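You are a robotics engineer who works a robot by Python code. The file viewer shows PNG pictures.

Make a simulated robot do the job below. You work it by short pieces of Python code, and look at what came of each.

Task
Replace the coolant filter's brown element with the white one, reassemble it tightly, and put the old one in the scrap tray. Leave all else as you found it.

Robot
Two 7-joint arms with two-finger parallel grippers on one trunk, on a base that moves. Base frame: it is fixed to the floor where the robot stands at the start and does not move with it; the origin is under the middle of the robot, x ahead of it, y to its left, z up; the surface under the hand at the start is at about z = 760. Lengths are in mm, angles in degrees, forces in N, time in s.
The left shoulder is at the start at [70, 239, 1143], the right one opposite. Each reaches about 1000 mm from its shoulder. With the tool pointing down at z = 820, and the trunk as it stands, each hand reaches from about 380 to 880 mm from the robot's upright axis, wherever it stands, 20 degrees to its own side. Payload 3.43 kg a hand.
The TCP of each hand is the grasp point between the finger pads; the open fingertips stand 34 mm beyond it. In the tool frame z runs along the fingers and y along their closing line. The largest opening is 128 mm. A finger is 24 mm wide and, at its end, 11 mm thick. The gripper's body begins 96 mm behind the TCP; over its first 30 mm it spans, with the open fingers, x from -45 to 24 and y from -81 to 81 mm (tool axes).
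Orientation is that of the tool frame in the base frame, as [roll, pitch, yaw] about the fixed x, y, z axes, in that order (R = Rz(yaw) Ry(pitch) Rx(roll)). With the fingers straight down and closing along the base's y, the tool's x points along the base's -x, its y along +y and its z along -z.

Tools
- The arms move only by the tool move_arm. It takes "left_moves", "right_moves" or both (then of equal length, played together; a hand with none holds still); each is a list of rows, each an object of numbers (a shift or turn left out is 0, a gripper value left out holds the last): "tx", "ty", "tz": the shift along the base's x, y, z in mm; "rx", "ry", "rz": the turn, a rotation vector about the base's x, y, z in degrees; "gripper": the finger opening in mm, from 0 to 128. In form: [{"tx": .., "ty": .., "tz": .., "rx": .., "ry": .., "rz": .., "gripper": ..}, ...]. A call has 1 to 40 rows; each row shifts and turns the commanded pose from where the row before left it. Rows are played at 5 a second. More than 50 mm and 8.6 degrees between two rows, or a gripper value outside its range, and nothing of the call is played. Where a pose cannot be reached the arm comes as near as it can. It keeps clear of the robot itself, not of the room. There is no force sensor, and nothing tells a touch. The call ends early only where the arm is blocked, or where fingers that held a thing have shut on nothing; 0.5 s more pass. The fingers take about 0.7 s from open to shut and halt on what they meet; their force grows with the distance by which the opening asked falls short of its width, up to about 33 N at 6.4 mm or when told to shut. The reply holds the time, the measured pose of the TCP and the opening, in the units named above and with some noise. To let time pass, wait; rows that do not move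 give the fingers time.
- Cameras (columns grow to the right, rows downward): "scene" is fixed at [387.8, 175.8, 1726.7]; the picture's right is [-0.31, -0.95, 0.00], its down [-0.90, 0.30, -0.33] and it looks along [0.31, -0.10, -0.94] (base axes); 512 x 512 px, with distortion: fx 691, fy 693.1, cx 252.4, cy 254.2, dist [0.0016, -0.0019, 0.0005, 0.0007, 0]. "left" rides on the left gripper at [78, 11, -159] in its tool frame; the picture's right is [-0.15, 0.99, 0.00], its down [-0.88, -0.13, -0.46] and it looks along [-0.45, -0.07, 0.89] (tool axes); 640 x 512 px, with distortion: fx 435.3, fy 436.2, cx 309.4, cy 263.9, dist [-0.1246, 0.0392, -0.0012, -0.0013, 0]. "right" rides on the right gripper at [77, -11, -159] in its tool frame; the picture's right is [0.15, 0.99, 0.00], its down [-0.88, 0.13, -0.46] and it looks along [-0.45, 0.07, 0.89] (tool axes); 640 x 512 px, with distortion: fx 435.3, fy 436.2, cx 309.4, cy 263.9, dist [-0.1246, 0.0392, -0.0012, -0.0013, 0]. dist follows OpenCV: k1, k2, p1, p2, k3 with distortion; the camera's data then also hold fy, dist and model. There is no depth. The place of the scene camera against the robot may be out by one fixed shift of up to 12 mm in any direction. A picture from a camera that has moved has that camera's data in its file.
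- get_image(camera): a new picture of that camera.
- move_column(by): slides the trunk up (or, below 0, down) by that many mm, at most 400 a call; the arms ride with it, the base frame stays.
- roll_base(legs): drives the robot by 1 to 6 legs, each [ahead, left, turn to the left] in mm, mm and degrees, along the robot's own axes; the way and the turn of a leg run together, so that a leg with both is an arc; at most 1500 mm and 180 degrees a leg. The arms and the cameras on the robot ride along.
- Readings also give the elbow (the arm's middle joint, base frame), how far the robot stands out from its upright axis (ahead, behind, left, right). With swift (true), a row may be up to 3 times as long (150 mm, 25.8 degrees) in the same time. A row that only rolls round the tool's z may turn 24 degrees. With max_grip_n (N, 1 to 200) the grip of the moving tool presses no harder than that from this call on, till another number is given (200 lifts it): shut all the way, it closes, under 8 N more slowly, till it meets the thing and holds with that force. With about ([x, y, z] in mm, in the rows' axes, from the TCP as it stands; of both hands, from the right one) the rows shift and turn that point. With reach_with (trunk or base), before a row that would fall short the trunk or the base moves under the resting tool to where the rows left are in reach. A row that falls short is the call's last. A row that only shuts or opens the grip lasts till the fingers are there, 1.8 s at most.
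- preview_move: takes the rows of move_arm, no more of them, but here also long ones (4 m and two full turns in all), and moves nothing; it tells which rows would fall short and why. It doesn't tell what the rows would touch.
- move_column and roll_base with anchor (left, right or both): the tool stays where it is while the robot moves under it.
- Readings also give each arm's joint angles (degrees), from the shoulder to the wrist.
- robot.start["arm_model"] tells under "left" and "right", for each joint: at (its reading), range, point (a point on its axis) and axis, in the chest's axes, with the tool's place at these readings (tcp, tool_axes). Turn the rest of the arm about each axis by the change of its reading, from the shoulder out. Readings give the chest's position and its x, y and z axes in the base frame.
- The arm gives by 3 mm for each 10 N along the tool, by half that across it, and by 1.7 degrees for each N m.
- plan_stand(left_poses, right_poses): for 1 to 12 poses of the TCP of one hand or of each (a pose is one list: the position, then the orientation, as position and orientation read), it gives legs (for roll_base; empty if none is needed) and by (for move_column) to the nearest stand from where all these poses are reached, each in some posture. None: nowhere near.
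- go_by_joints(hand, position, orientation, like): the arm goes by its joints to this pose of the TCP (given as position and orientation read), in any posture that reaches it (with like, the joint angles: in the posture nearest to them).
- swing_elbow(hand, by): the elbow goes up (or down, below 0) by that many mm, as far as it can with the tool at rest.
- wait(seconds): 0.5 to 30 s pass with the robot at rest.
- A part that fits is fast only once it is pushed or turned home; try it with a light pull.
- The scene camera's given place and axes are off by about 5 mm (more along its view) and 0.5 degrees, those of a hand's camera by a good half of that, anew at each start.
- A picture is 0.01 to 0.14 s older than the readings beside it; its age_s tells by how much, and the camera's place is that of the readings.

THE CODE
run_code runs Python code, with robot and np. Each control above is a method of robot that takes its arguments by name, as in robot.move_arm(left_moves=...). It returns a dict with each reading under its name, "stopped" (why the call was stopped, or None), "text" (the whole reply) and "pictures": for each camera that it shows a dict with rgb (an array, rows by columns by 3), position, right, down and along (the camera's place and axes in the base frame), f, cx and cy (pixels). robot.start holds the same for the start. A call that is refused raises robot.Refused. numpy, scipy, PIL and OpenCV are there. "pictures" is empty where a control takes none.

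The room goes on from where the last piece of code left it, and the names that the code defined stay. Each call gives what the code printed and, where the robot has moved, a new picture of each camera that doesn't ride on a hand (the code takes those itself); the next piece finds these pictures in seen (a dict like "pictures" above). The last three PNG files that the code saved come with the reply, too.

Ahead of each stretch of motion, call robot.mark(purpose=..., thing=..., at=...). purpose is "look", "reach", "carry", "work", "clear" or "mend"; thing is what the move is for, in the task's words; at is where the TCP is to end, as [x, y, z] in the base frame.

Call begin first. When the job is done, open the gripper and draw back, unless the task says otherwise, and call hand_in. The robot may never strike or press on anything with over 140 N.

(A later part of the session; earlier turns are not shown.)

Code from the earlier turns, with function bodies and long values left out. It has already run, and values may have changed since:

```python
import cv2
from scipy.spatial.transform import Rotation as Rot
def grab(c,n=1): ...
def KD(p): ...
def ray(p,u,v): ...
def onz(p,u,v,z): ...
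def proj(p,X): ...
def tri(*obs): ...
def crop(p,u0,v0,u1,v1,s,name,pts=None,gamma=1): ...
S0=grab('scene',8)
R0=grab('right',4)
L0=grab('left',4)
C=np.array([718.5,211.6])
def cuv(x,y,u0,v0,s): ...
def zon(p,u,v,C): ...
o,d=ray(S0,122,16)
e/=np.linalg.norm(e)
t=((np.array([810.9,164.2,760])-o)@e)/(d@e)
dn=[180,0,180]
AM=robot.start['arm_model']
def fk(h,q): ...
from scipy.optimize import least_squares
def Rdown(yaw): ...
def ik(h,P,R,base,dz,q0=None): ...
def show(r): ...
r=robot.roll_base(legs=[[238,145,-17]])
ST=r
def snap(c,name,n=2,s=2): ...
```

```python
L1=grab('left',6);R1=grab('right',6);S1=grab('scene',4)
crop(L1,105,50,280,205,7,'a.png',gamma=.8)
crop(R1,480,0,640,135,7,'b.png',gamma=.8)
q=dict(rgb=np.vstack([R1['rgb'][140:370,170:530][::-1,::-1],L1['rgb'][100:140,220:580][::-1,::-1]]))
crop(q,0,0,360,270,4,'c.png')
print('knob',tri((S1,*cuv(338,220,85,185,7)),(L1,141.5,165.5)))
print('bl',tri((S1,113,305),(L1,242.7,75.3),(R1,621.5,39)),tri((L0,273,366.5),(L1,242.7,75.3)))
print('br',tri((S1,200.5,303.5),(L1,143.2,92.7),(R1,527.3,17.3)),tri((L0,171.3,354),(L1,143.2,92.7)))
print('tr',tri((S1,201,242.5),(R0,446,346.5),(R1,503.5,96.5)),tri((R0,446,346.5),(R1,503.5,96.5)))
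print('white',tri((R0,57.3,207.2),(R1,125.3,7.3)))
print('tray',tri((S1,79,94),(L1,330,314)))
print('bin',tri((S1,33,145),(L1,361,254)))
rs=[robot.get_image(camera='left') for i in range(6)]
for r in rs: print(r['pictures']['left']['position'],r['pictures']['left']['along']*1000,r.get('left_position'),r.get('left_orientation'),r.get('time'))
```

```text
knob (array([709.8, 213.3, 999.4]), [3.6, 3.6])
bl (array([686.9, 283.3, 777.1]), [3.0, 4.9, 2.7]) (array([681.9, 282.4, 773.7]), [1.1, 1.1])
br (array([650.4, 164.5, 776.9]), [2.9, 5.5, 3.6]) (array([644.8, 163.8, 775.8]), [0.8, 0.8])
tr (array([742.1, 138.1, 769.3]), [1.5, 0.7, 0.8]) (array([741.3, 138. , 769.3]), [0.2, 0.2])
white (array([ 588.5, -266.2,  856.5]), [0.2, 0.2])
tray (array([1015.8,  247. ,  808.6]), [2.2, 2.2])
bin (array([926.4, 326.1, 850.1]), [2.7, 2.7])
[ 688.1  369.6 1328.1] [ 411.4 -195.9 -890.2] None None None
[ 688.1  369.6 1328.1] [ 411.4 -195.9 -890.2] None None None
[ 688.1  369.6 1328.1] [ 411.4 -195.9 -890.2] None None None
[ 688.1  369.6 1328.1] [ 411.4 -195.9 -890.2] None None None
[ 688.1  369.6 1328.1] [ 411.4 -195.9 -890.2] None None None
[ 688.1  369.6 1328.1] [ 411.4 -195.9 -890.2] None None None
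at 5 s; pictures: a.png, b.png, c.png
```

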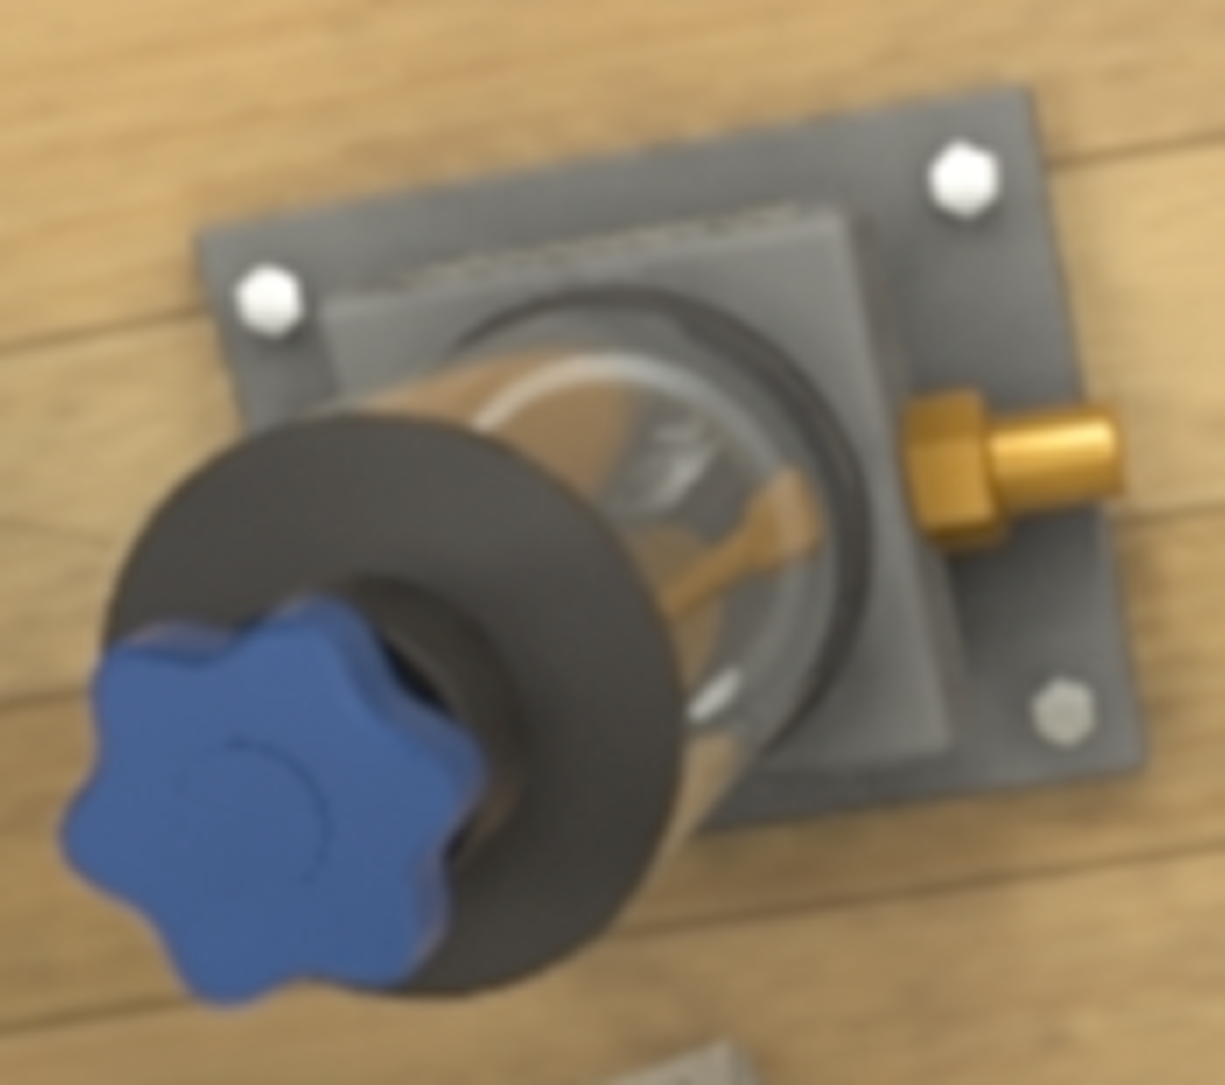

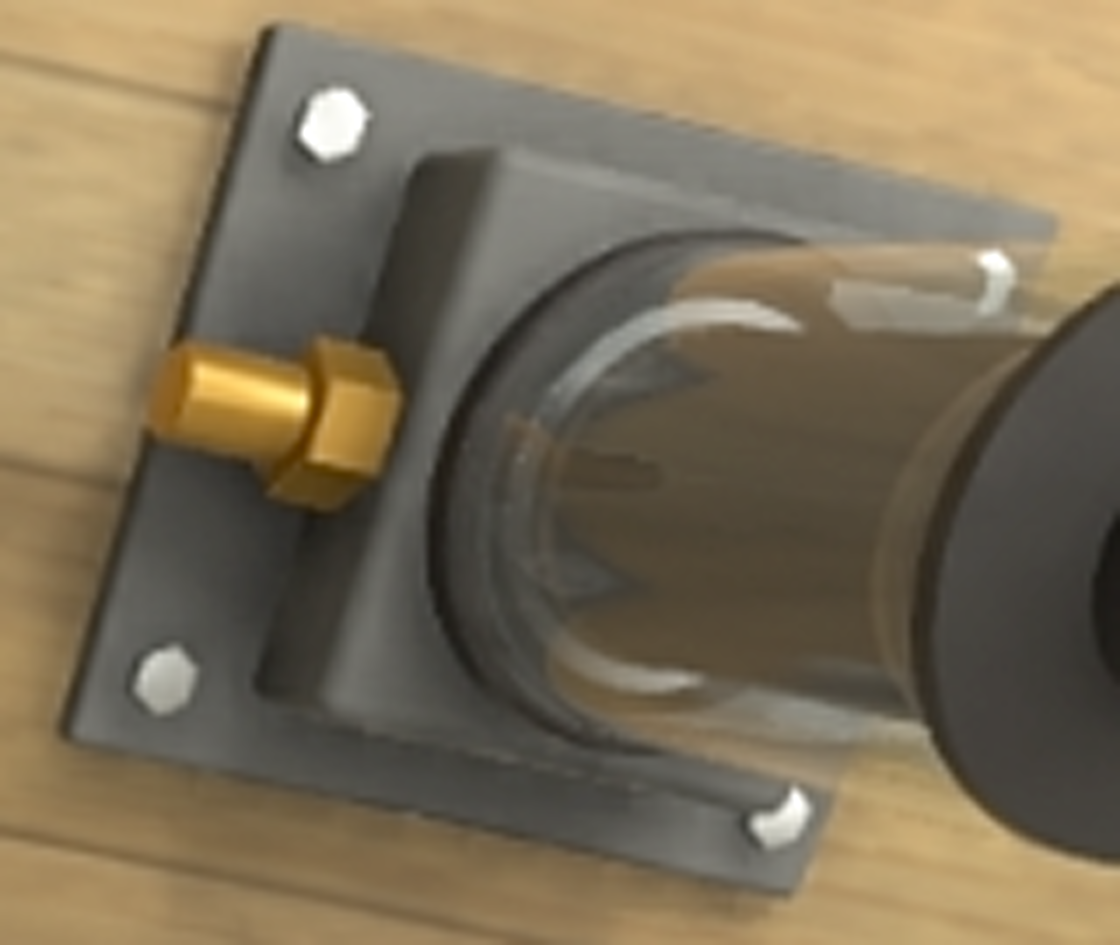

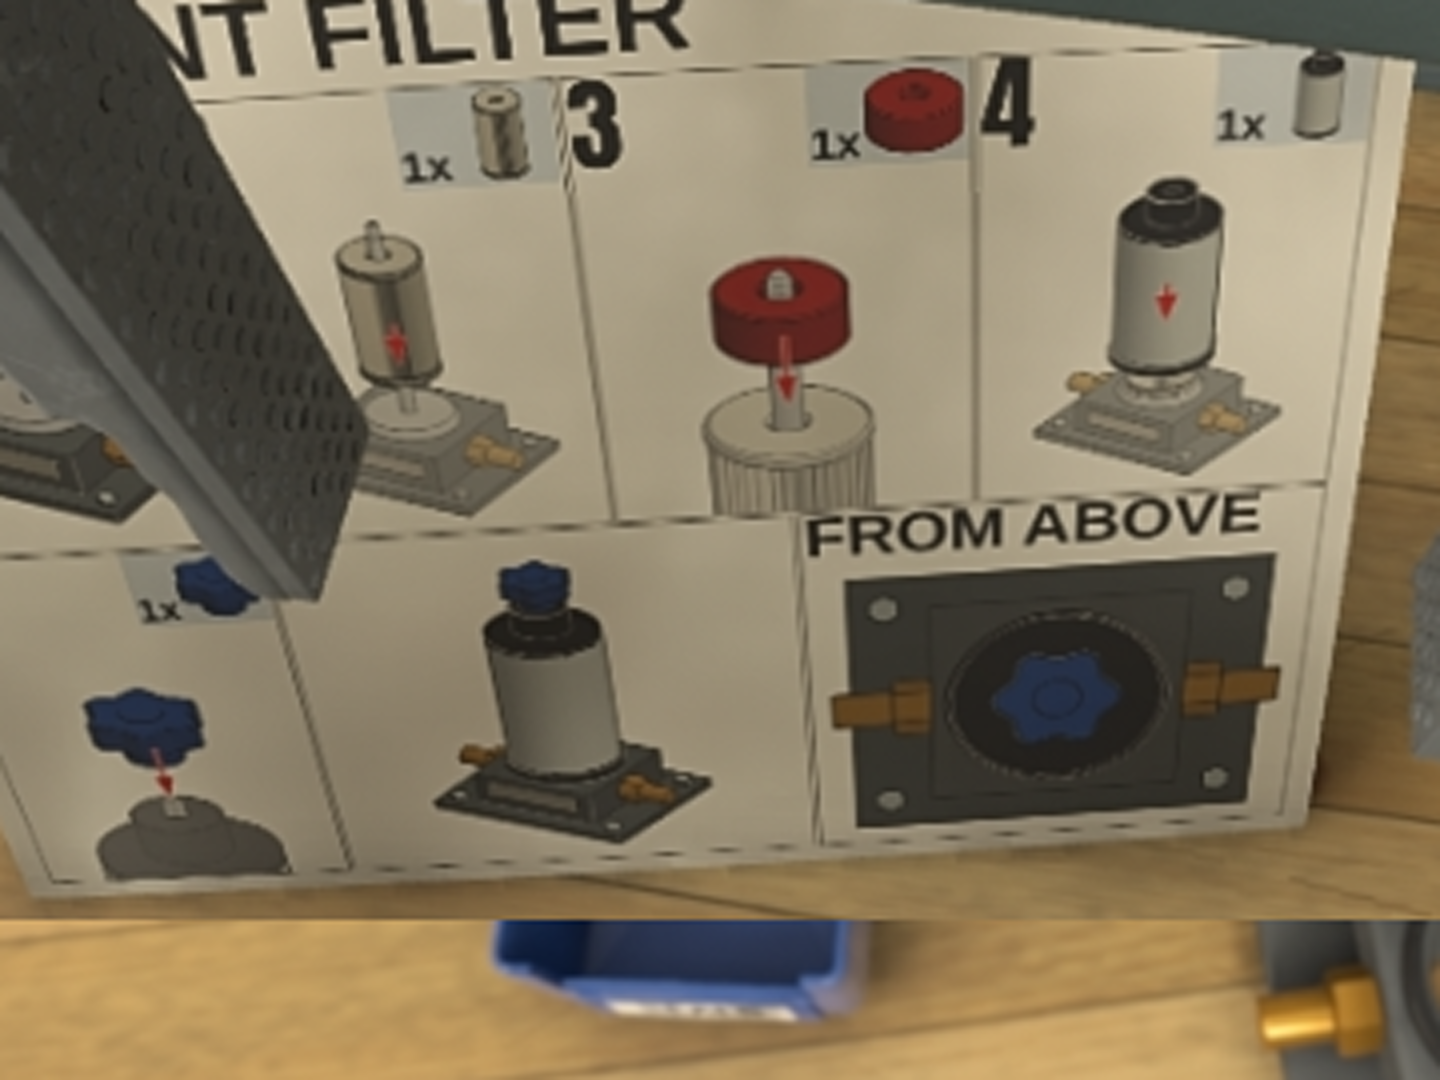

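```python
def toolpose(h,r=None):
    r=r or ST
    return np.array(r[h+'_position'],float),Rot.from_euler('xyz',r[h+'_orientation'],degrees=True).as_matrix()
def intool(p,h,r=None):
    t,R=toolpose(h,r); q=dict(p); q['position']=R.T@(p['position']-t)
    for k in ['right','down','along']: q[k]=R.T@p[k]
    return q
np.set_printoptions(precision=2,suppress=True)
for h,p,r in [('left',L0,robot.start),('left',L1,ST),('right',R0,robot.start),('right',R1,ST)]:
    q=intool(p,h,r); print(h,q['position'],q['right']*100,q['down']*100,q['along']*100)
    pts={'left':[(330,424),(357,513),(900,342),(902,437)],'right':[(354,362),(353,454),(902,439),(876,523)]}[h]
    print([onz(q,(u+.5)/2-.5,(v+.5)/2-.5,34) for u,v in pts])
def yaw_of(h): 
    return (ST[h+'_orientation'][2]-180+180)%360-180
def rows_for(p0,pts,dyaw=0,grip=None,step=40,g0=None,nmin=1,rot=None):
    P_=np.array([p0]+list(pts),float); s=np.r_[0,np.cumsum(np.linalg.norm(np.diff(P_,axis=0),axis=1))]
    rv=np.array([0,0,dyaw],float) if rot is None else np.array(rot,float)
    n=int(max(nmin,np.ceil(s[-1]/step),np.ceil(np.linalg.norm(rv)/8.4)))
    Q=np.stack([np.interp(np.linspace(0,s[-1],n+1),s,P_[:,i]) for i in range(3)],1)
    rows=[]
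    for i,d in enumerate(np.diff(Q,axis=0)):
        w=dict(tx=float(d[0]),ty=float(d[1]),tz=float(d[2]),rx=float(rv[0]/n),ry=float(rv[1]/n),rz=float(rv[2]/n))
        if grip is not None and i==0: w['gripper']=grip
        rows.append(w)
    return rows
rows=rows_for(ST['left_position'],[[714,211,1065]],-210,72)
print(robot.preview_move(left_moves=rows+[dict(tz=-60)]+[dict(rz=30)]*10)['text'])
```

```text
left [  77.7    12.13 -157.22] [-14.71  98.91   0.05] [-88.09 -13.08 -45.5 ] [-44.99  -6.73  89.05]
[array([ 18.31, -65.69,  34.  ]), array([ -5.23, -65.79,  34.  ]), array([18.43, 67.45, 34.  ]), array([-4.77, 67.67, 34.  ])]
left [  79.55   10.   -159.48] [-14.41  98.96  -0.04] [-88.02 -12.84 -45.7 ] [-45.23  -6.55  88.95]
[array([ 18.72, -68.49,  34.  ]), array([ -5.14, -68.54,  34.  ]), array([19.23, 66.3 , 34.  ]), array([-4.29, 66.62, 34.  ])]
right [  77.93  -12.01 -157.91] [14.87 98.88 -0.04] [-87.87  13.19 -45.88] [-45.36   6.85  88.85]
[array([ 13.19, -63.57,  34.  ]), array([ -9.74, -63.42,  34.  ]), array([13.68, 66.1 , 34.  ]), array([-9.05, 66.12, 34.  ])]
right [  74.41  -12.56 -158.77] [14.52 98.93  0.1 ] [-87.99  12.96 -45.7 ] [-45.23   6.57  88.95]
[array([  9.9 , -64.85,  34.  ]), array([-13.1 , -64.76,  34.  ]), array([10.01, 65.29, 34.  ]), array([-12.77,  65.22,  34.  ])]
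every row is in reach
at 5 s; pictures: scene
```

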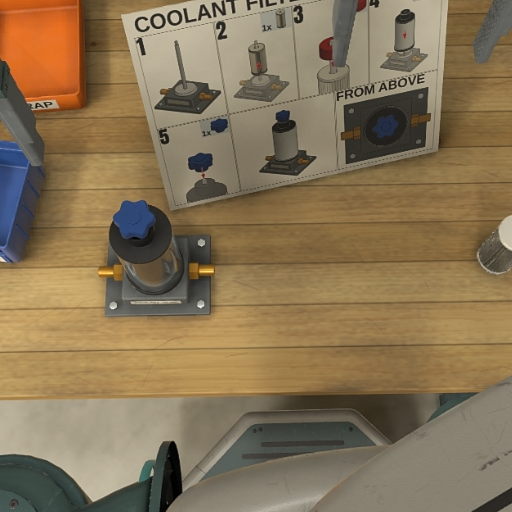

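```python
LOG=[]
def mv(h,rows,**kw):
    global ST
    r=robot.move_arm(**{h+'_moves':rows},**kw); ST=r
    print('t',r['time'],'stop',r['stopped'],r[h+'_position'],r[h+'_orientation'],'w',r[h+'_gripper_width'],r[h+'_joint angles'])
    return r
def shot(h,n=3):
    p=grab(h,n); p['st']={k:v for k,v in ST.items() if k!='pictures'}; p['h']=h; LOG.append(p); return p
for p,h,r in [(L0,'left',robot.start),(R0,'right',robot.start),(L1,'left',ST),(R1,'right',ST)]:
    p['st']={k:v for k,v in r.items() if k!='pictures'}; p['h']=h; LOG.append(p)
robot.mark(purpose='reach',thing='blue knob of the coolant filter',at=[717,211,1005])
rows=rows_for([760,337,1169],[[717,211,1055]],-210,76)
mv('left',rows[:13]); L2=shot('left')
mv('left',rows[13:]); L3=shot('left')
crop(L2,0,0,640,400,2,'a.png');crop(L3,0,0,640,400,2,'b.png')
for p in LOG: print(p['h'],intool(p,p['h'],p['st'])['position'])
```

```text
t 8.8 stop None [737.8, 270.6, 1109.9] [-179.8, 0.0, 53.9] w 76.2 [83.6, 61.8, -68.2, 136.8, 99.8, -103.4, -33.6]
t 11.7 stop None [716.6, 210.1, 1054.3] [-179.9, 0.3, -46.9] w 76.2 [76.4, 51.8, -70.2, 139.1, 91.2, -102.5, -124.0]
left [  77.7    12.13 -157.22]
right [  77.93  -12.01 -157.91]
left [  79.55   10.   -159.48]
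right [  74.41  -12.56 -158.77]
left [  77.26   10.69 -157.94]
left [  78.39   12.23 -159.93]
at 12 s; pictures: scene, a.png, b.png
```

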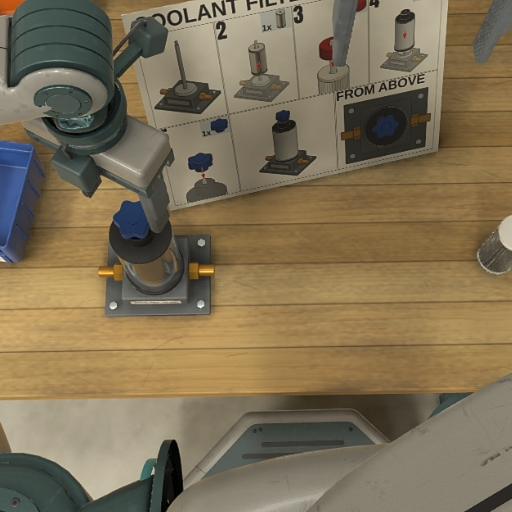

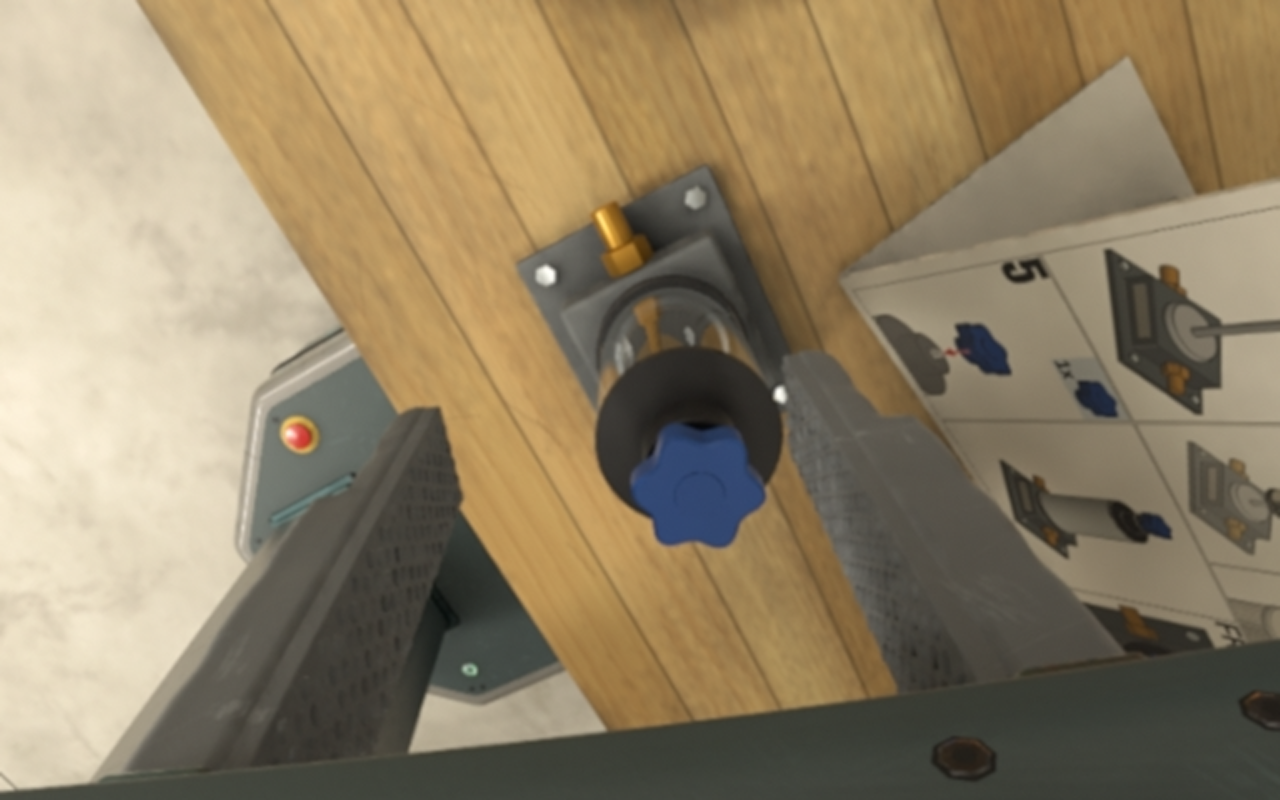

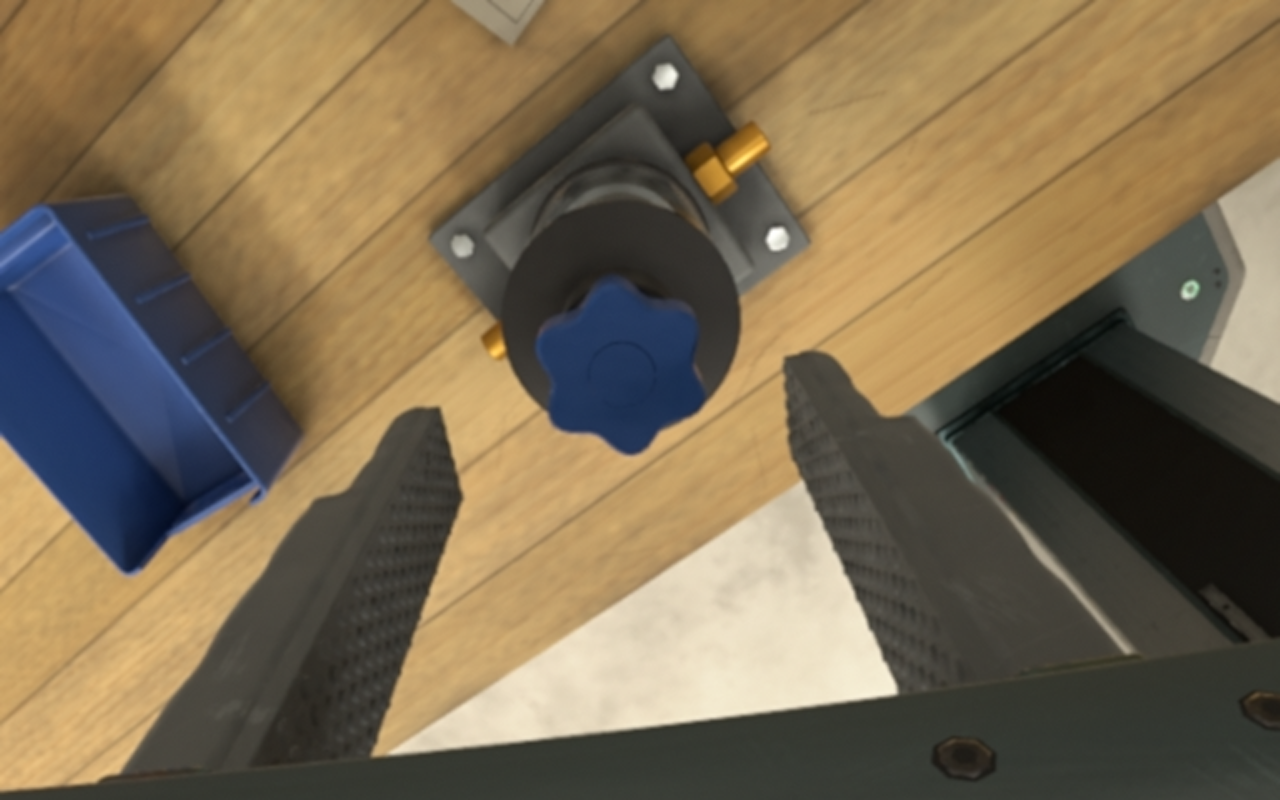

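```python
def blob(p,u,v,r=8):
    g=p['rgb'].astype(float)[:,:,2]
    for it in range(3):
        u0,v0=int(round(u)),int(round(v)); a=g[v0-r:v0+r+1,u0-r:u0+r+1]
        yy,xx=np.mgrid[-r:r+1,-r:r+1]; rr=np.hypot(xx,yy)
        bg=np.median(a[(rr>r-1.5)&(rr<=r)]); fg=np.median(a[rr<2.5])
        w=np.clip((a-bg)/(fg-bg)*3-1,0,1)*(rr<=r)
        u,v=u0+(w*xx).sum()/w.sum(),v0+(w*yy).sum()/w.sum()
    return u,v
def Rcam(p): return Rot.from_matrix(np.stack([p['right'],p['down'],p['along']],1)).as_matrix()
MT={'left':np.array([78,11,-159.]),'right':np.array([77,-11,-159.])}
MR={h:Rot.from_matrix([Rcam(intool(p,h,p['st'])) for p in LOG if p['h']==h]).mean().as_matrix() for h in MT}
print(MR['left']*100,MR['right']*100)
def tcp_of(p):
    R=Rcam(p)@MR[p['h']].T; return p['position']-R@MT[p['h']],R
for p in LOG: 
    t,R=tcp_of(p); print(p['h'],t,Rot.from_matrix(R).as_euler('xyz',degrees=True))
def corr(p,d):
    q=dict(p);R=Rcam(p); q['position']=p['position']+R@d[:3]
    R=R@Rot.from_rotvec(np.radians(d[3:6])).as_matrix()
    q['right'],q['down'],q['along']=R.T; return q
S1['h']='scene'
OBS=[]
def addb(p,n,u,v,r=8): OBS.append((p,n,*blob(p,u,v,r)))
for a in [(L0,'bl',273,366.5,6),(L0,'br',171.3,354),(L1,'bl',242.7,75.3),(L1,'br',143,92.7),(L1,'tl',256.6,151),(L2,'bl',273,137),(L2,'tl',347.5,98.5),(L3,'tl',231,122.5),(L3,'tr',332.5,38,9),(L3,'br',388.5,119,9),
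 (R0,'tr',446,346.5),(R1,'tr',503.5,96.5),(R1,'br',527.3,17.3),(S1,'bl',113,305,7),(S1,'br',200.5,303.5,7),(S1,'tr',201,242.5,7)]: addb(*a)
OBS+=[(L1,'sh',209.3,198.5),(L2,'sh',419.5,138.5),(L3,'sh',256,22.5),(S1,'sh',170.3,210.3),(R1,'sh',522,145.5)]
crop(L2,290,165,400,285,8,'a.png',gamma=.6);crop(L3,240,80,380,235,7,'b.png',gamma=.6)
q=dict(rgb=np.hstack([L3['rgb'][165:265,190:250],L3['rgb'][165:265,375:435]]));crop(q,0,0,120,100,9,'c.png',gamma=.7)
print([(o[1],round(o[2],1),round(o[3],1)) for o in OBS])
```

```text
[[-14.53 -88.05 -45.12]
 [ 98.94 -12.94  -6.61]
 [ -0.02 -45.6   89.  ]] [[ 14.7  -87.93 -45.3 ]
 [ 98.91  13.08   6.71]
 [  0.02 -45.79  88.9 ]]
left [ 418.48  366.4  1027.53] [-179.87   -0.07  179.89]
right [ 518.58  -64.15 1028.89] [-179.94   -0.15  180.  ]
left [ 759.34  336.13 1169.07] [-179.9    -0.04  163.07]
right [ 730.84 -105.86 1169.19] [-179.96   -0.15  163.1 ]
left [ 737.18  269.91 1108.91] [-179.81    0.05   54.04]
left [ 716.15  208.92 1055.16] [-179.92    0.25  -47.01]
[('bl', np.float64(272.6), np.float64(366.3)), ('br', np.float64(171.0), np.float64(353.7)), ('bl', np.float64(242.2), np.float64(74.7)), ('br', np.float64(143.0), np.float64(92.0)), ('tl', np.float64(256.7), np.float64(151.1)), ('bl', np.float64(272.5), np.float64(137.2)), ('tl', np.float64(346.7), np.float64(98.6)), ('tl', np.float64(230.6), np.float64(122.9)), ('tr', np.float64(332.6), np.float64(38.1)), ('br', np.float64(388.2), np.float64(119.1)), ('tr', np.float64(446.0), np.float64(346.7)), ('tr', np.float64(503.2), np.float64(96.7)), ('br', np.float64(527.2), np.float64(17.1)), ('bl', np.float64(112.7), np.float64(305.2)), ('br', np.float64(200.3), np.float64(303.9)), ('tr', np.float64(201.0), np.float64(242.3)), ('sh', 209.3, 198.5), ('sh', 419.5, 138.5), ('sh', 256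, 22.5), ('sh', 170.3, 210.3), ('sh', 522, 145.5)]
at 12 s; pictures: a.png, b.png, c.png
```

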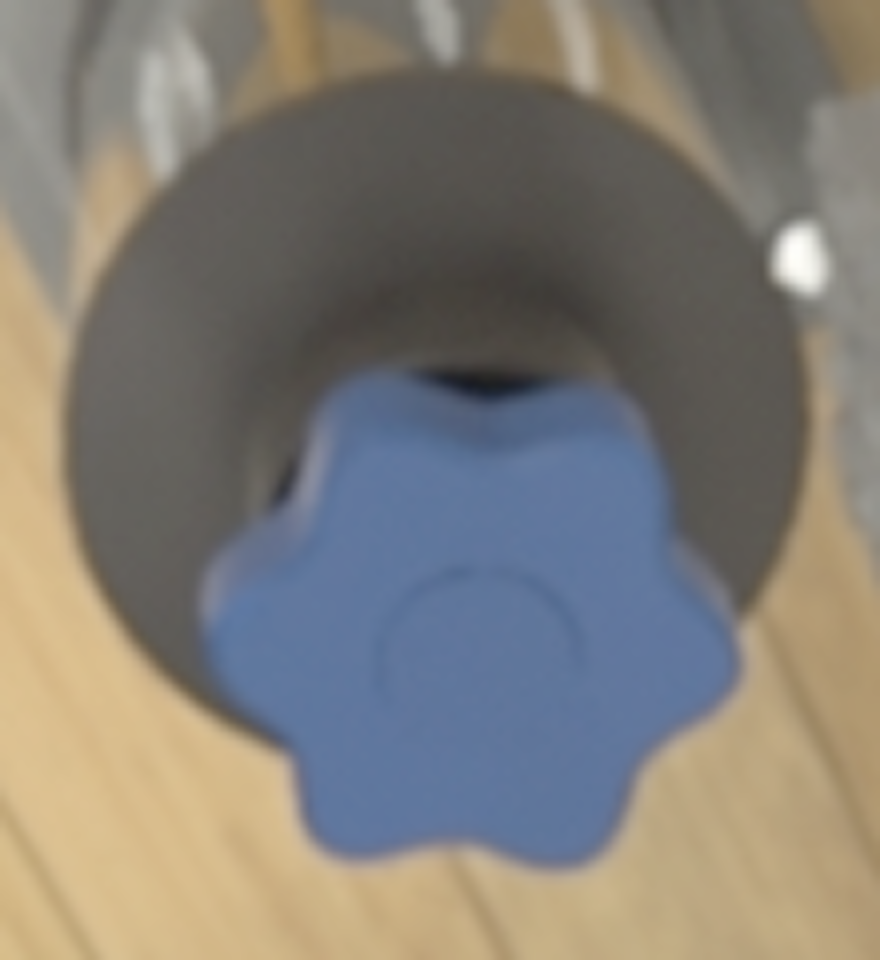

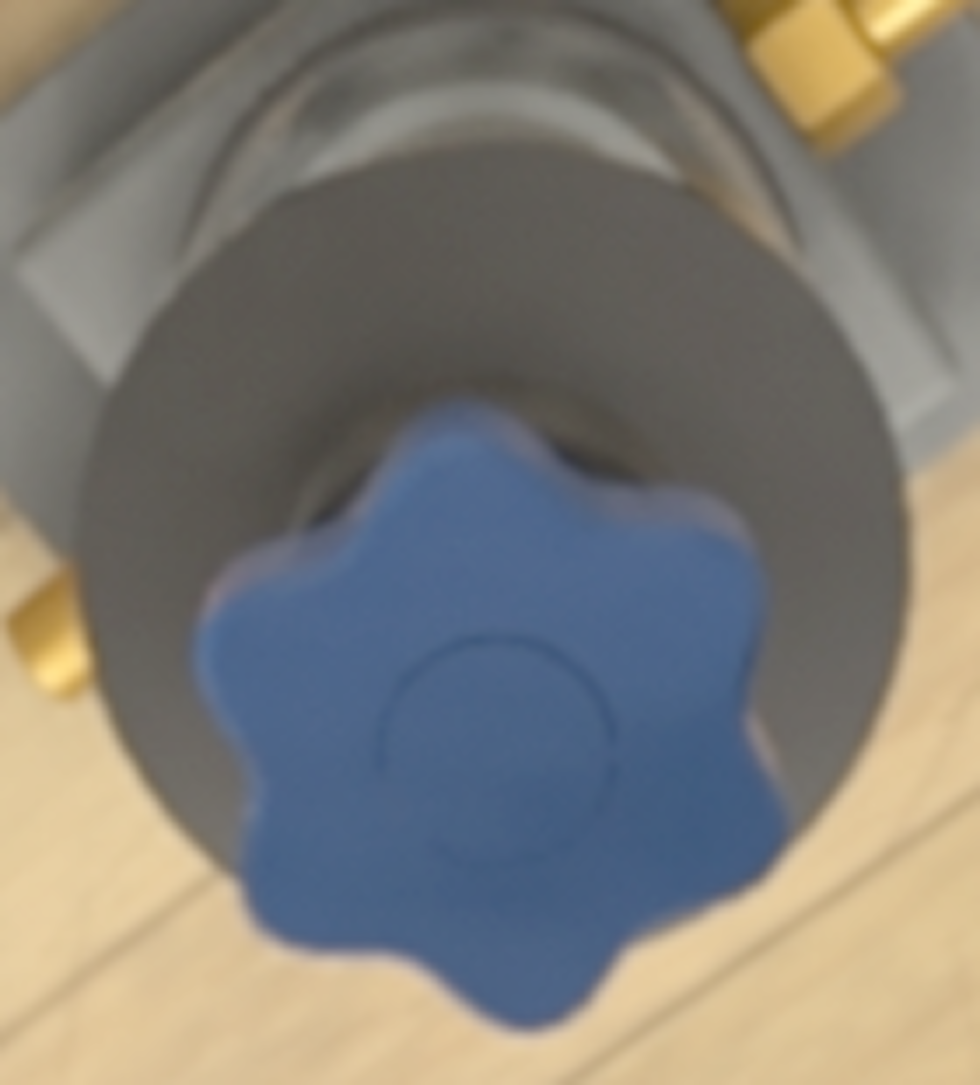

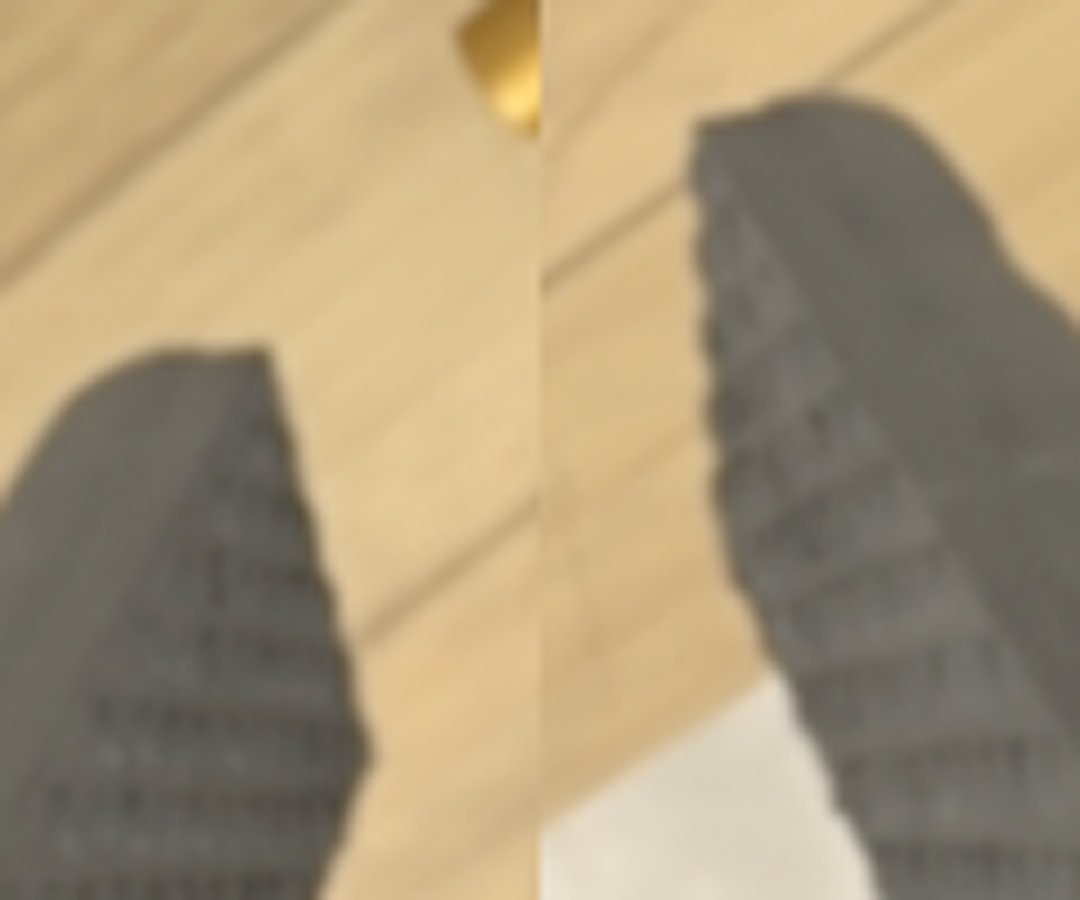

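```python
OBS+=[(L1,'knob',*cuv(252,822,105,50,7)),(L2,'knob',*cuv(481,668,290,165,8)),(L3,'knob',*cuv(497,753,240,80,7)),(S1,'knob',*cuv(338,220,85,185,7)),(R0,'white',57.3,207.2),(R1,'white',125.3,7.3)]
FT={'left':[((330,424),(1,-64)),((357,513),(-1,-64)),((900,342),(1,64)),((902,437),(-1,64)),((440,407),(1,-38)),((463,498),(-1,-38)),((784,357),(1,38))],
    'right':[((354,362),(1,-64)),((353,454),(-1,-64)),((902,439),(1,64)),((876,523),(-1,64))]}
def nomcam(h):
    q=dict(L1); q['position']=MT[h]; q['right'],q['down'],q['along']=MR[h].T; q['h']=h; return q
CAL={h:np.zeros(6) for h in ['left','right','scene']}
def bundle(useft=True,sp=0.6,sr=0.08):
    names=sorted({o[1] for o in OBS})
    X0=[tri(*[(o[0],o[2],o[3]) for o in OBS if o[1]==n])[0] for n in names]
    views=list({id(o[0]):o[0] for o in OBS if o[0]['h']!='scene'}.keys())
    hs=['left','right','scene'];nn=len(names)*3
    def f(x):
        D=dict(zip(hs,x[:18].reshape(3,6)));X=dict(zip(names,x[21:21+nn].reshape(-1,3)));V=dict(zip(views,x[21+nn:].reshape(-1,6)))
        res=[]
        for p,n,u,v in OBS:
            res+=list((proj(corr(p,D[p['h']]+V.get(id(p),0)),X[n])[0]-[u,v])/(1.2 if n=='sh' else .5))
        for h in FT:
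            for (u,v),(sx,y) in FT[h]:
                res+=list((proj(corr(nomcam(h),D[h]),[sx*(12+x[18]),y+np.sign(y)*x[19],34+x[20]])[0]-[u/2-.25,v/2-.25])/(0.8 if useft else 1e3))
        res+=list(x[18:21]/[.7,.4,1.])
        for h in hs: res+=list(D[h]/([3,3,4,.35,.35,.35] if h!='scene' else [8,8,10,.5,.5,.5]))
        for v in V.values(): res+=list(v/([sp]*3+[sr]*3))
        return np.array(res)
    s=least_squares(f,np.r_[np.zeros(21),np.ravel(X0),np.zeros(6*len(views))])
    sd=np.sqrt(np.diag(np.linalg.inv(s.jac.T@s.jac)))
    x=s.x
    for i,h in enumerate(hs): CAL[h]=x[6*i:6*i+6]; print(h,CAL[h])
    X=dict(zip(names,x[21:21+nn].reshape(-1,3)))
    for i,n in enumerate(names): print(n,X[n],sd[21+3*i:24+3*i])
    print('ft',x[18:21],'chi2',2*s.cost,'dof',len(s.fun)-len(x))
    return X
bundle(False);X=bundle(True)
print((X['bl']+X['tr'])/2,(X['br']+X['tl'])/2)
def cc(p): return corr(p,CAL[p['h']])
C=X['knob'][:2]
print('bowl top',zon(cc(S1),*cuv(388,340,85,185,7),C),zon(cc(L2),*cuv(436,440,290,165,8),C),zon(cc(L1),*cuv(390,705,105,50,7),C))
kz=X['knob'][2]-2
a=onz(cc(L3),*cuv(465,415,240,80,7),kz);b=onz(cc(L3),*cuv(530,1032,240,80,7),kz);print(a,b,np.linalg.norm(a-b),np.degrees(np.arctan2(*(b-a)[1::-1])))
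a=onz(cc(L2),*cuv(210,640,290,165,8),kz);b=onz(cc(L2),*cuv(742,662,290,165,8),kz);print(a,b,np.linalg.norm(a-b),np.degrees(np.arctan2(*(b-a)[1::-1])))
```

```text
left [-0.11  4.87  5.27 -0.26  0.17  0.06]
right [-1.19  0.   -1.72 -0.1  -0.17  0.08]
scene [ 4.09  0.64  5.15  0.05 -0.03 -0.01]
bl [690.53 280.7  771.76] [0.63 0.61 3.35]
br [653.43 162.13 772.87] [0.71 0.7  3.26]
knob [716.34 207.48 988.07] [0.51 0.6  3.03]
sh [807.86 163.31 766.53] [1.1  0.99 4.09]
tl [778.78 253.53 773.43] [0.7  0.69 3.84]
tr [741.32 134.15 773.04] [0.81 0.85 3.36]
white [ 587.85 -267.84  859.6 ] [1.79 1.69 3.48]
ft [-0.  0. -0.] chi2 12.287415050341991 dof 55
left [ 0.34  4.03  9.82 -0.17  0.11  0.18]
right [-1.75  0.79  1.22  0.08 -0.12  0.07]
scene [3.34 1.5  8.17 0.03 0.01 0.01]
bl [690.62 280.66 768.07] [0.61 0.6  2.16]
br [653.34 162.45 769.37] [0.61 0.62 2.02]
knob [716.3  207.67 984.97] [0.47 0.5  1.37]
sh [807.51 163.34 763.59] [1.   0.9  3.17]
tl [778.68 253.32 769.91] [0.65 0.62 2.79]
tr [741.19 134.24 770.06] [0.69 0.74 2.26]
white [ 588.42 -267.83  857.38] [1.12 1.23 2.38]
ft [-0.58  0.69 -0.45] chi2 23.82566014647371 dof 55
[715.9  207.45 769.07] [716.01 207.89 769.64]
bowl top [716.27 207.97 930.48] [716.09 207.8  931.97] [715.46 207.56 929.02]
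[731.98 188.11 982.97] [700.36 225.27 982.97] 48.78820133425539 130.3917492854037
[700.18 225.27 982.97] [732.37 190.79 982.97] 47.17392186712289 -46.968324344559186
at 12 s; pictures: none, as the robot has not moved
```

```python
C=np.array([716.2,207.7])
def pose(h):
    p=shot(h); t,R=tcp_of(p); print(h,'tcp',t,Rot.from_matrix(R).as_euler('xyz',degrees=True)); return p
t,R=tcp_of(L3)
mv('left',rows_for(t,[[C[0],C[1],1000]],step=20)+[dict(gripper=0)])
L4=pose('left');crop(L4,120,100,500,380,3,'a.png',gamma=.7)
if 38<ST['left_gripper_width']<47:
    robot.mark(purpose='work',thing='unscrew the blue knob',at=[716,208,1000])
    mv('left',[dict(rz=5)]+[dict(rz=8)]*5)
    L5=pose('left');crop(L5,120,100,500,380,3,'b.png',gamma=.7)
```

```text
t 13.7 stop None [715.7, 209.1, 998.6] [-179.8, 0.1, -46.8] w 40.4 [69.8, 52.1, -73.9, 138.9, 81.5, -99.4, -125.5]
left tcp [715.59 208.16 998.2 ] [-179.72    0.03  -46.77]
t 15.5 stop None [715.1, 209.2, 999.2] [-179.9, 0.2, -1.9] w 40.4 [68.0, 51.7, -71.6, 138.7, 81.5, -100.8, -80.9]
left tcp [715.81 207.21 997.67] [-179.79    0.02   -2.07]
at 16 s; pictures: scene, a.png, b.png
```

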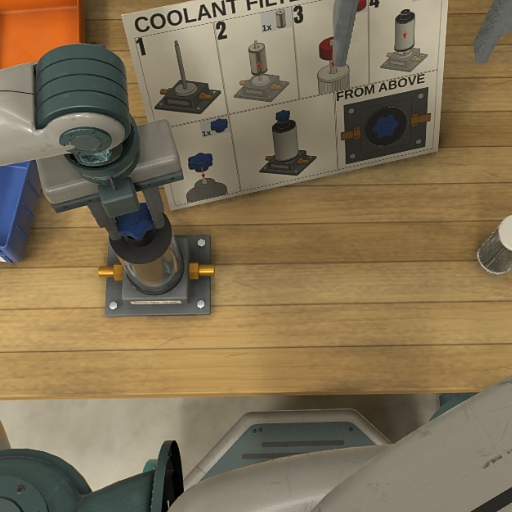

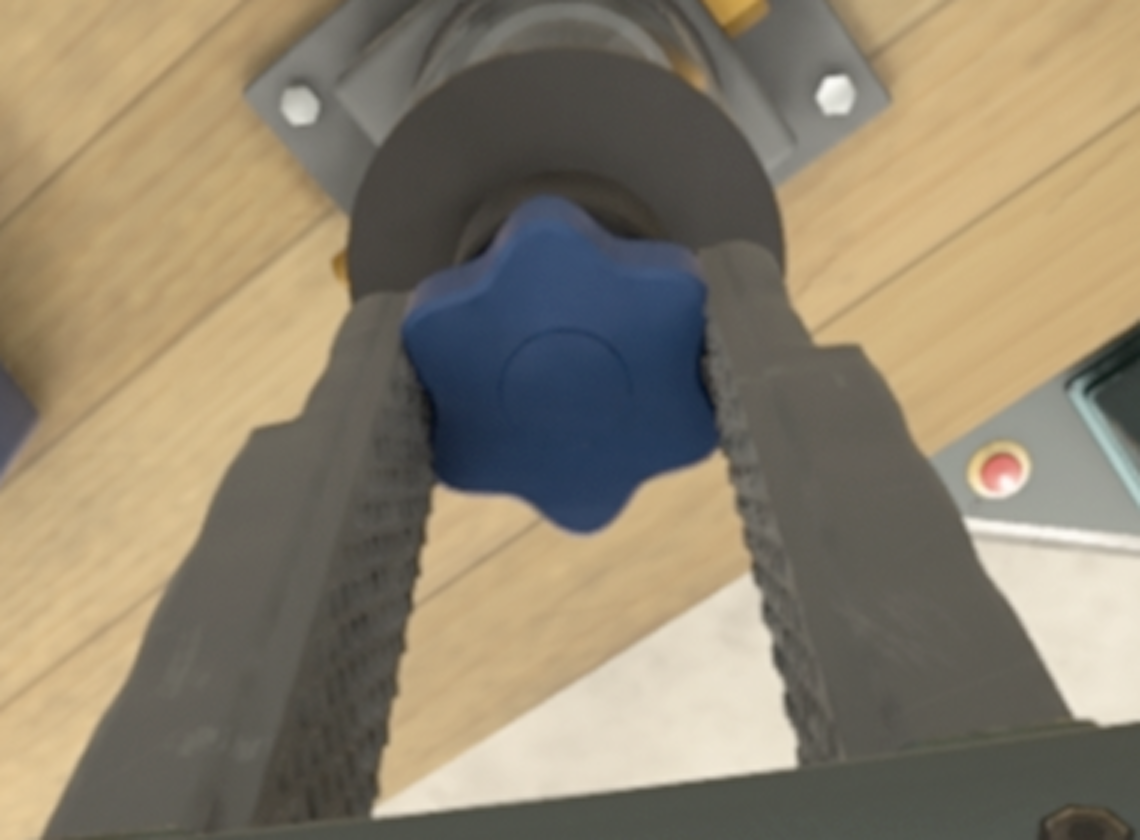

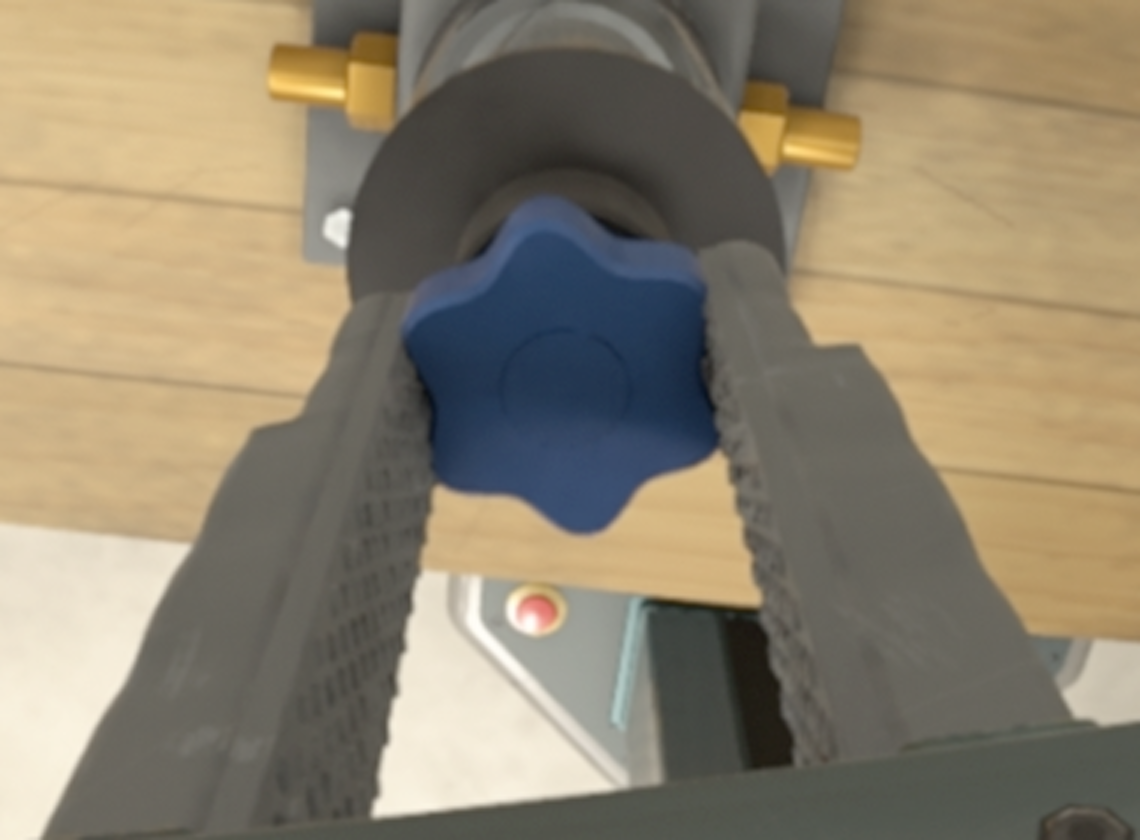

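```python
from scipy.ndimage import map_coordinates,gaussian_filter1d
def edges(p,c,r,angs,w=4,sign=0,chan=None):
    a=np.radians(angs);U=np.stack([np.cos(a),np.sin(a),0*a],1)
    q=proj(p,c+r*U);T=proj(p,c+r*np.stack([np.cos(a+.01),np.sin(a+.01),0*a],1))-q
    n=np.stack([T[:,1],-T[:,0]],1);n/=np.linalg.norm(n,axis=1)[:,None]
    n*=np.sign(((proj(p,c+(r+1)*U)-q)*n).sum(1))[:,None]
    s=np.arange(-w-2,w+2.01,.25);im=p['rgb'].astype(float);out=[];st=[]
    ims=[im[:,:,k] for k in range(3)] if chan is None else [im@np.array(chan,float)]
    for qi,ni in zip(q,n):
        xy=qi+s[:,None]*ni
        pr=np.stack([gaussian_filter1d(map_coordinates(m,[xy[:,1],xy[:,0]],order=1,mode='nearest'),2.5,order=1) for m in ims],1)
        g=np.linalg.norm(pr,axis=1) if sign==0 else sign*pr.sum(1)
        g[:8]=0;g[-8:]=0;i=np.argmax(g);out.append(xy[i]);st.append(g[i])
    return np.array(out),np.array(st)
def onzs(p,uv,z):
    K,D=KD(p);x=cv2.undistortPointsIter(np.array(uv,float)[:,None,:],K,D,None,None,(3,100,1e-9))[:,0]
    d=x[:,:1]*p['right']+x[:,1:]*p['down']+p['along']
    return p['position']+d*((z-p['position'][2])/d[:,2:])
def fitc(p,c,r,angs,w=4,sign=0,chan=None,fixr=False):
    c=np.array(c,float)
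    for ww in (w,2):
        uv,st=edges(p,c,r,angs,ww,sign,chan);uv=uv[st>.25*np.median(st)]
        Q=onzs(p,uv,c[2])[:,:2]
        s=least_squares(lambda x:np.r_[np.linalg.norm(Q-x[:2],axis=1)-(r if fixr else x[2])],[c[0],c[1],r],loss='cauchy',f_scale=.25)
        c[:2]=s.x[:2];r=s.x[2]
    return c,r,uv,np.median(np.abs(s.fun))
def tcam(p):
    # the picture with its camera in a hand-fixed frame: z up, x ahead (away from the camera), origin at the TCP
    q=corr(nomcam(p['h']),CAL[p['h']]);F=np.diag([-1,1,-1.])
    for k in ['position','right','down','along']: q[k]=F@q[k]
    q['rgb']=p['rgb'];return q
def knobstate(p,zc=-67):
    q=tcam(p)
    c,r,uv,e=fitc(q,[0,0,zc],38.5,np.arange(110,251,3),6)
    k,kr,uv2,e2=fitc(q,[0,0,-13],8.7,np.arange(90,271,6),3,sign=-1)
    print('cap',c,round(r,2),round(e,2),'knob',k,round(kr,2),round(e2,2)); return np.vstack([uv,uv2])
try:
    mv('left',[dict(rz=20,tz=.17)]*12)
except robot.Refused as e:
    print(e)
    mv('left',[dict(rz=22.4)]*3+[dict(rz=8,tz=1)]+[dict(rz=22.4)]*5+[dict(rz=8,tz=1)]+[dict(rz=22.4)]*2)
L6=pose('left')
for p in (L4,L5,L6): uv=knobstate(p)
crop(L6,120,100,500,380,3,'a.png',pts=uv,gamma=.7)
```

```text
t 18.7 stop None [717.1, 209.7, 1001.0] [-179.8, 0.1, -121.9] w 40.4 [65.9, 51.4, -68.7, 138.9, 81.2, -102.5, 158.7]
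left tcp [717.   208.38 999.69] [-179.79    0.18 -122.06]
cap [ -0.81   0.03 -67.  ] 38.24 0.11 knob [ -1.06  -0.16 -13.  ] 8.44 0.01
cap [ -0.87   0.03 -67.  ] 38.18 0.11 knob [ -1.18  -0.12 -13.  ] 8.35 0.01
cap [ -1.68   0.06 -67.  ] 37.74 0.1 knob [ -1.12  -0.08 -13.  ] 8.42 0.0
at 19 s; pictures: scene, a.png
```

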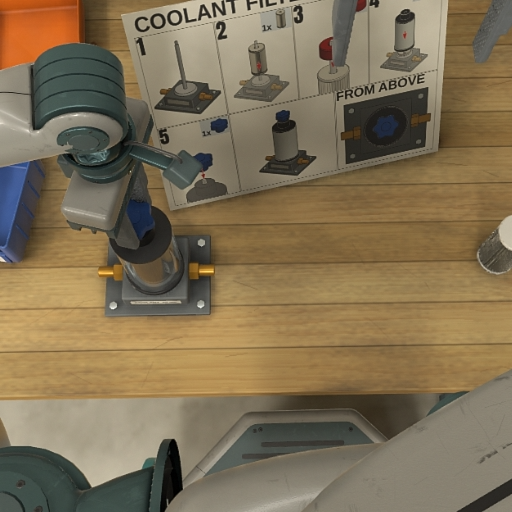

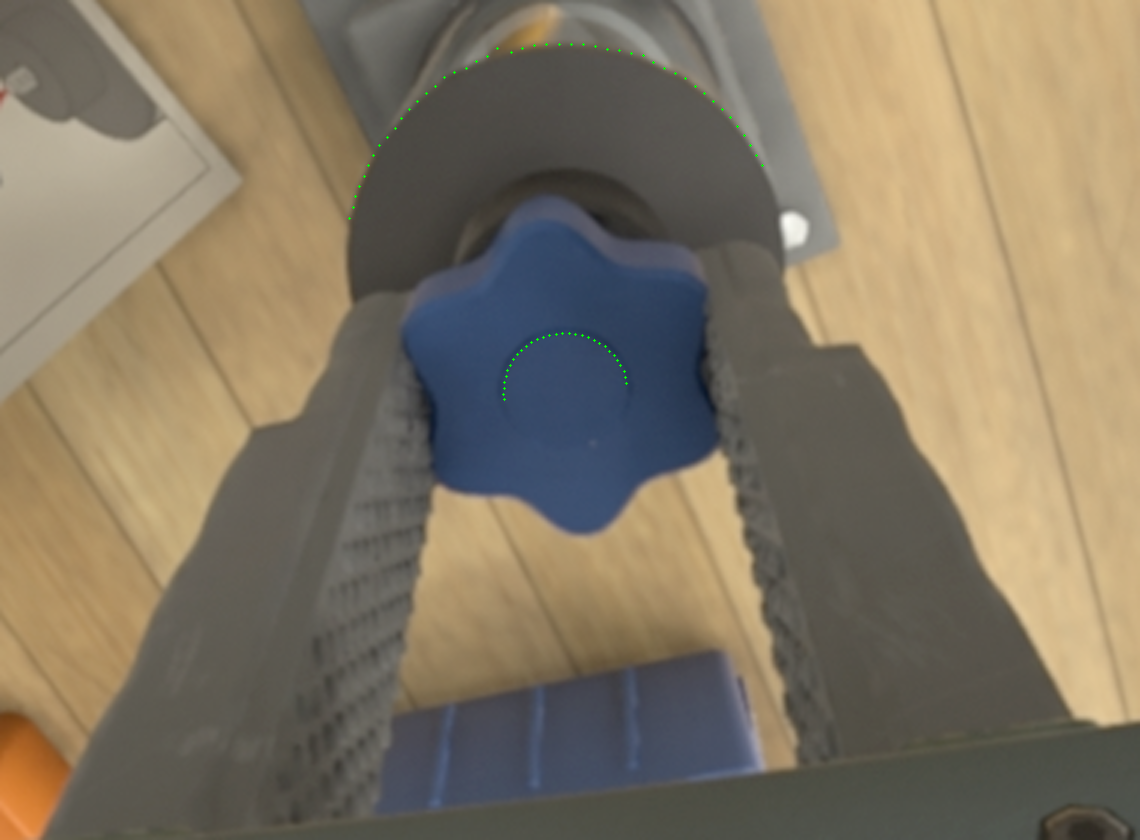

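```python
mv('left',[dict(tz=3)])
L7=pose('left');uv=knobstate(L7)
crop(L7,120,100,500,380,3,'a.png',gamma=.7)
```

```text
t 19.1 stop None [717.1, 209.7, 1001.0] [-179.8, 0.1, -121.9] w 40.4 [65.9, 51.3, -68.6, 139.0, 81.3, -102.6, 158.9]
left tcp [717.   208.45 999.69] [-179.79    0.18 -121.99]
cap [ -1.72   0.04 -67.  ] 37.73 0.11 knob [ -1.18  -0.09 -13.  ] 8.37 0.01
at 19 s; pictures: scene, a.png
```

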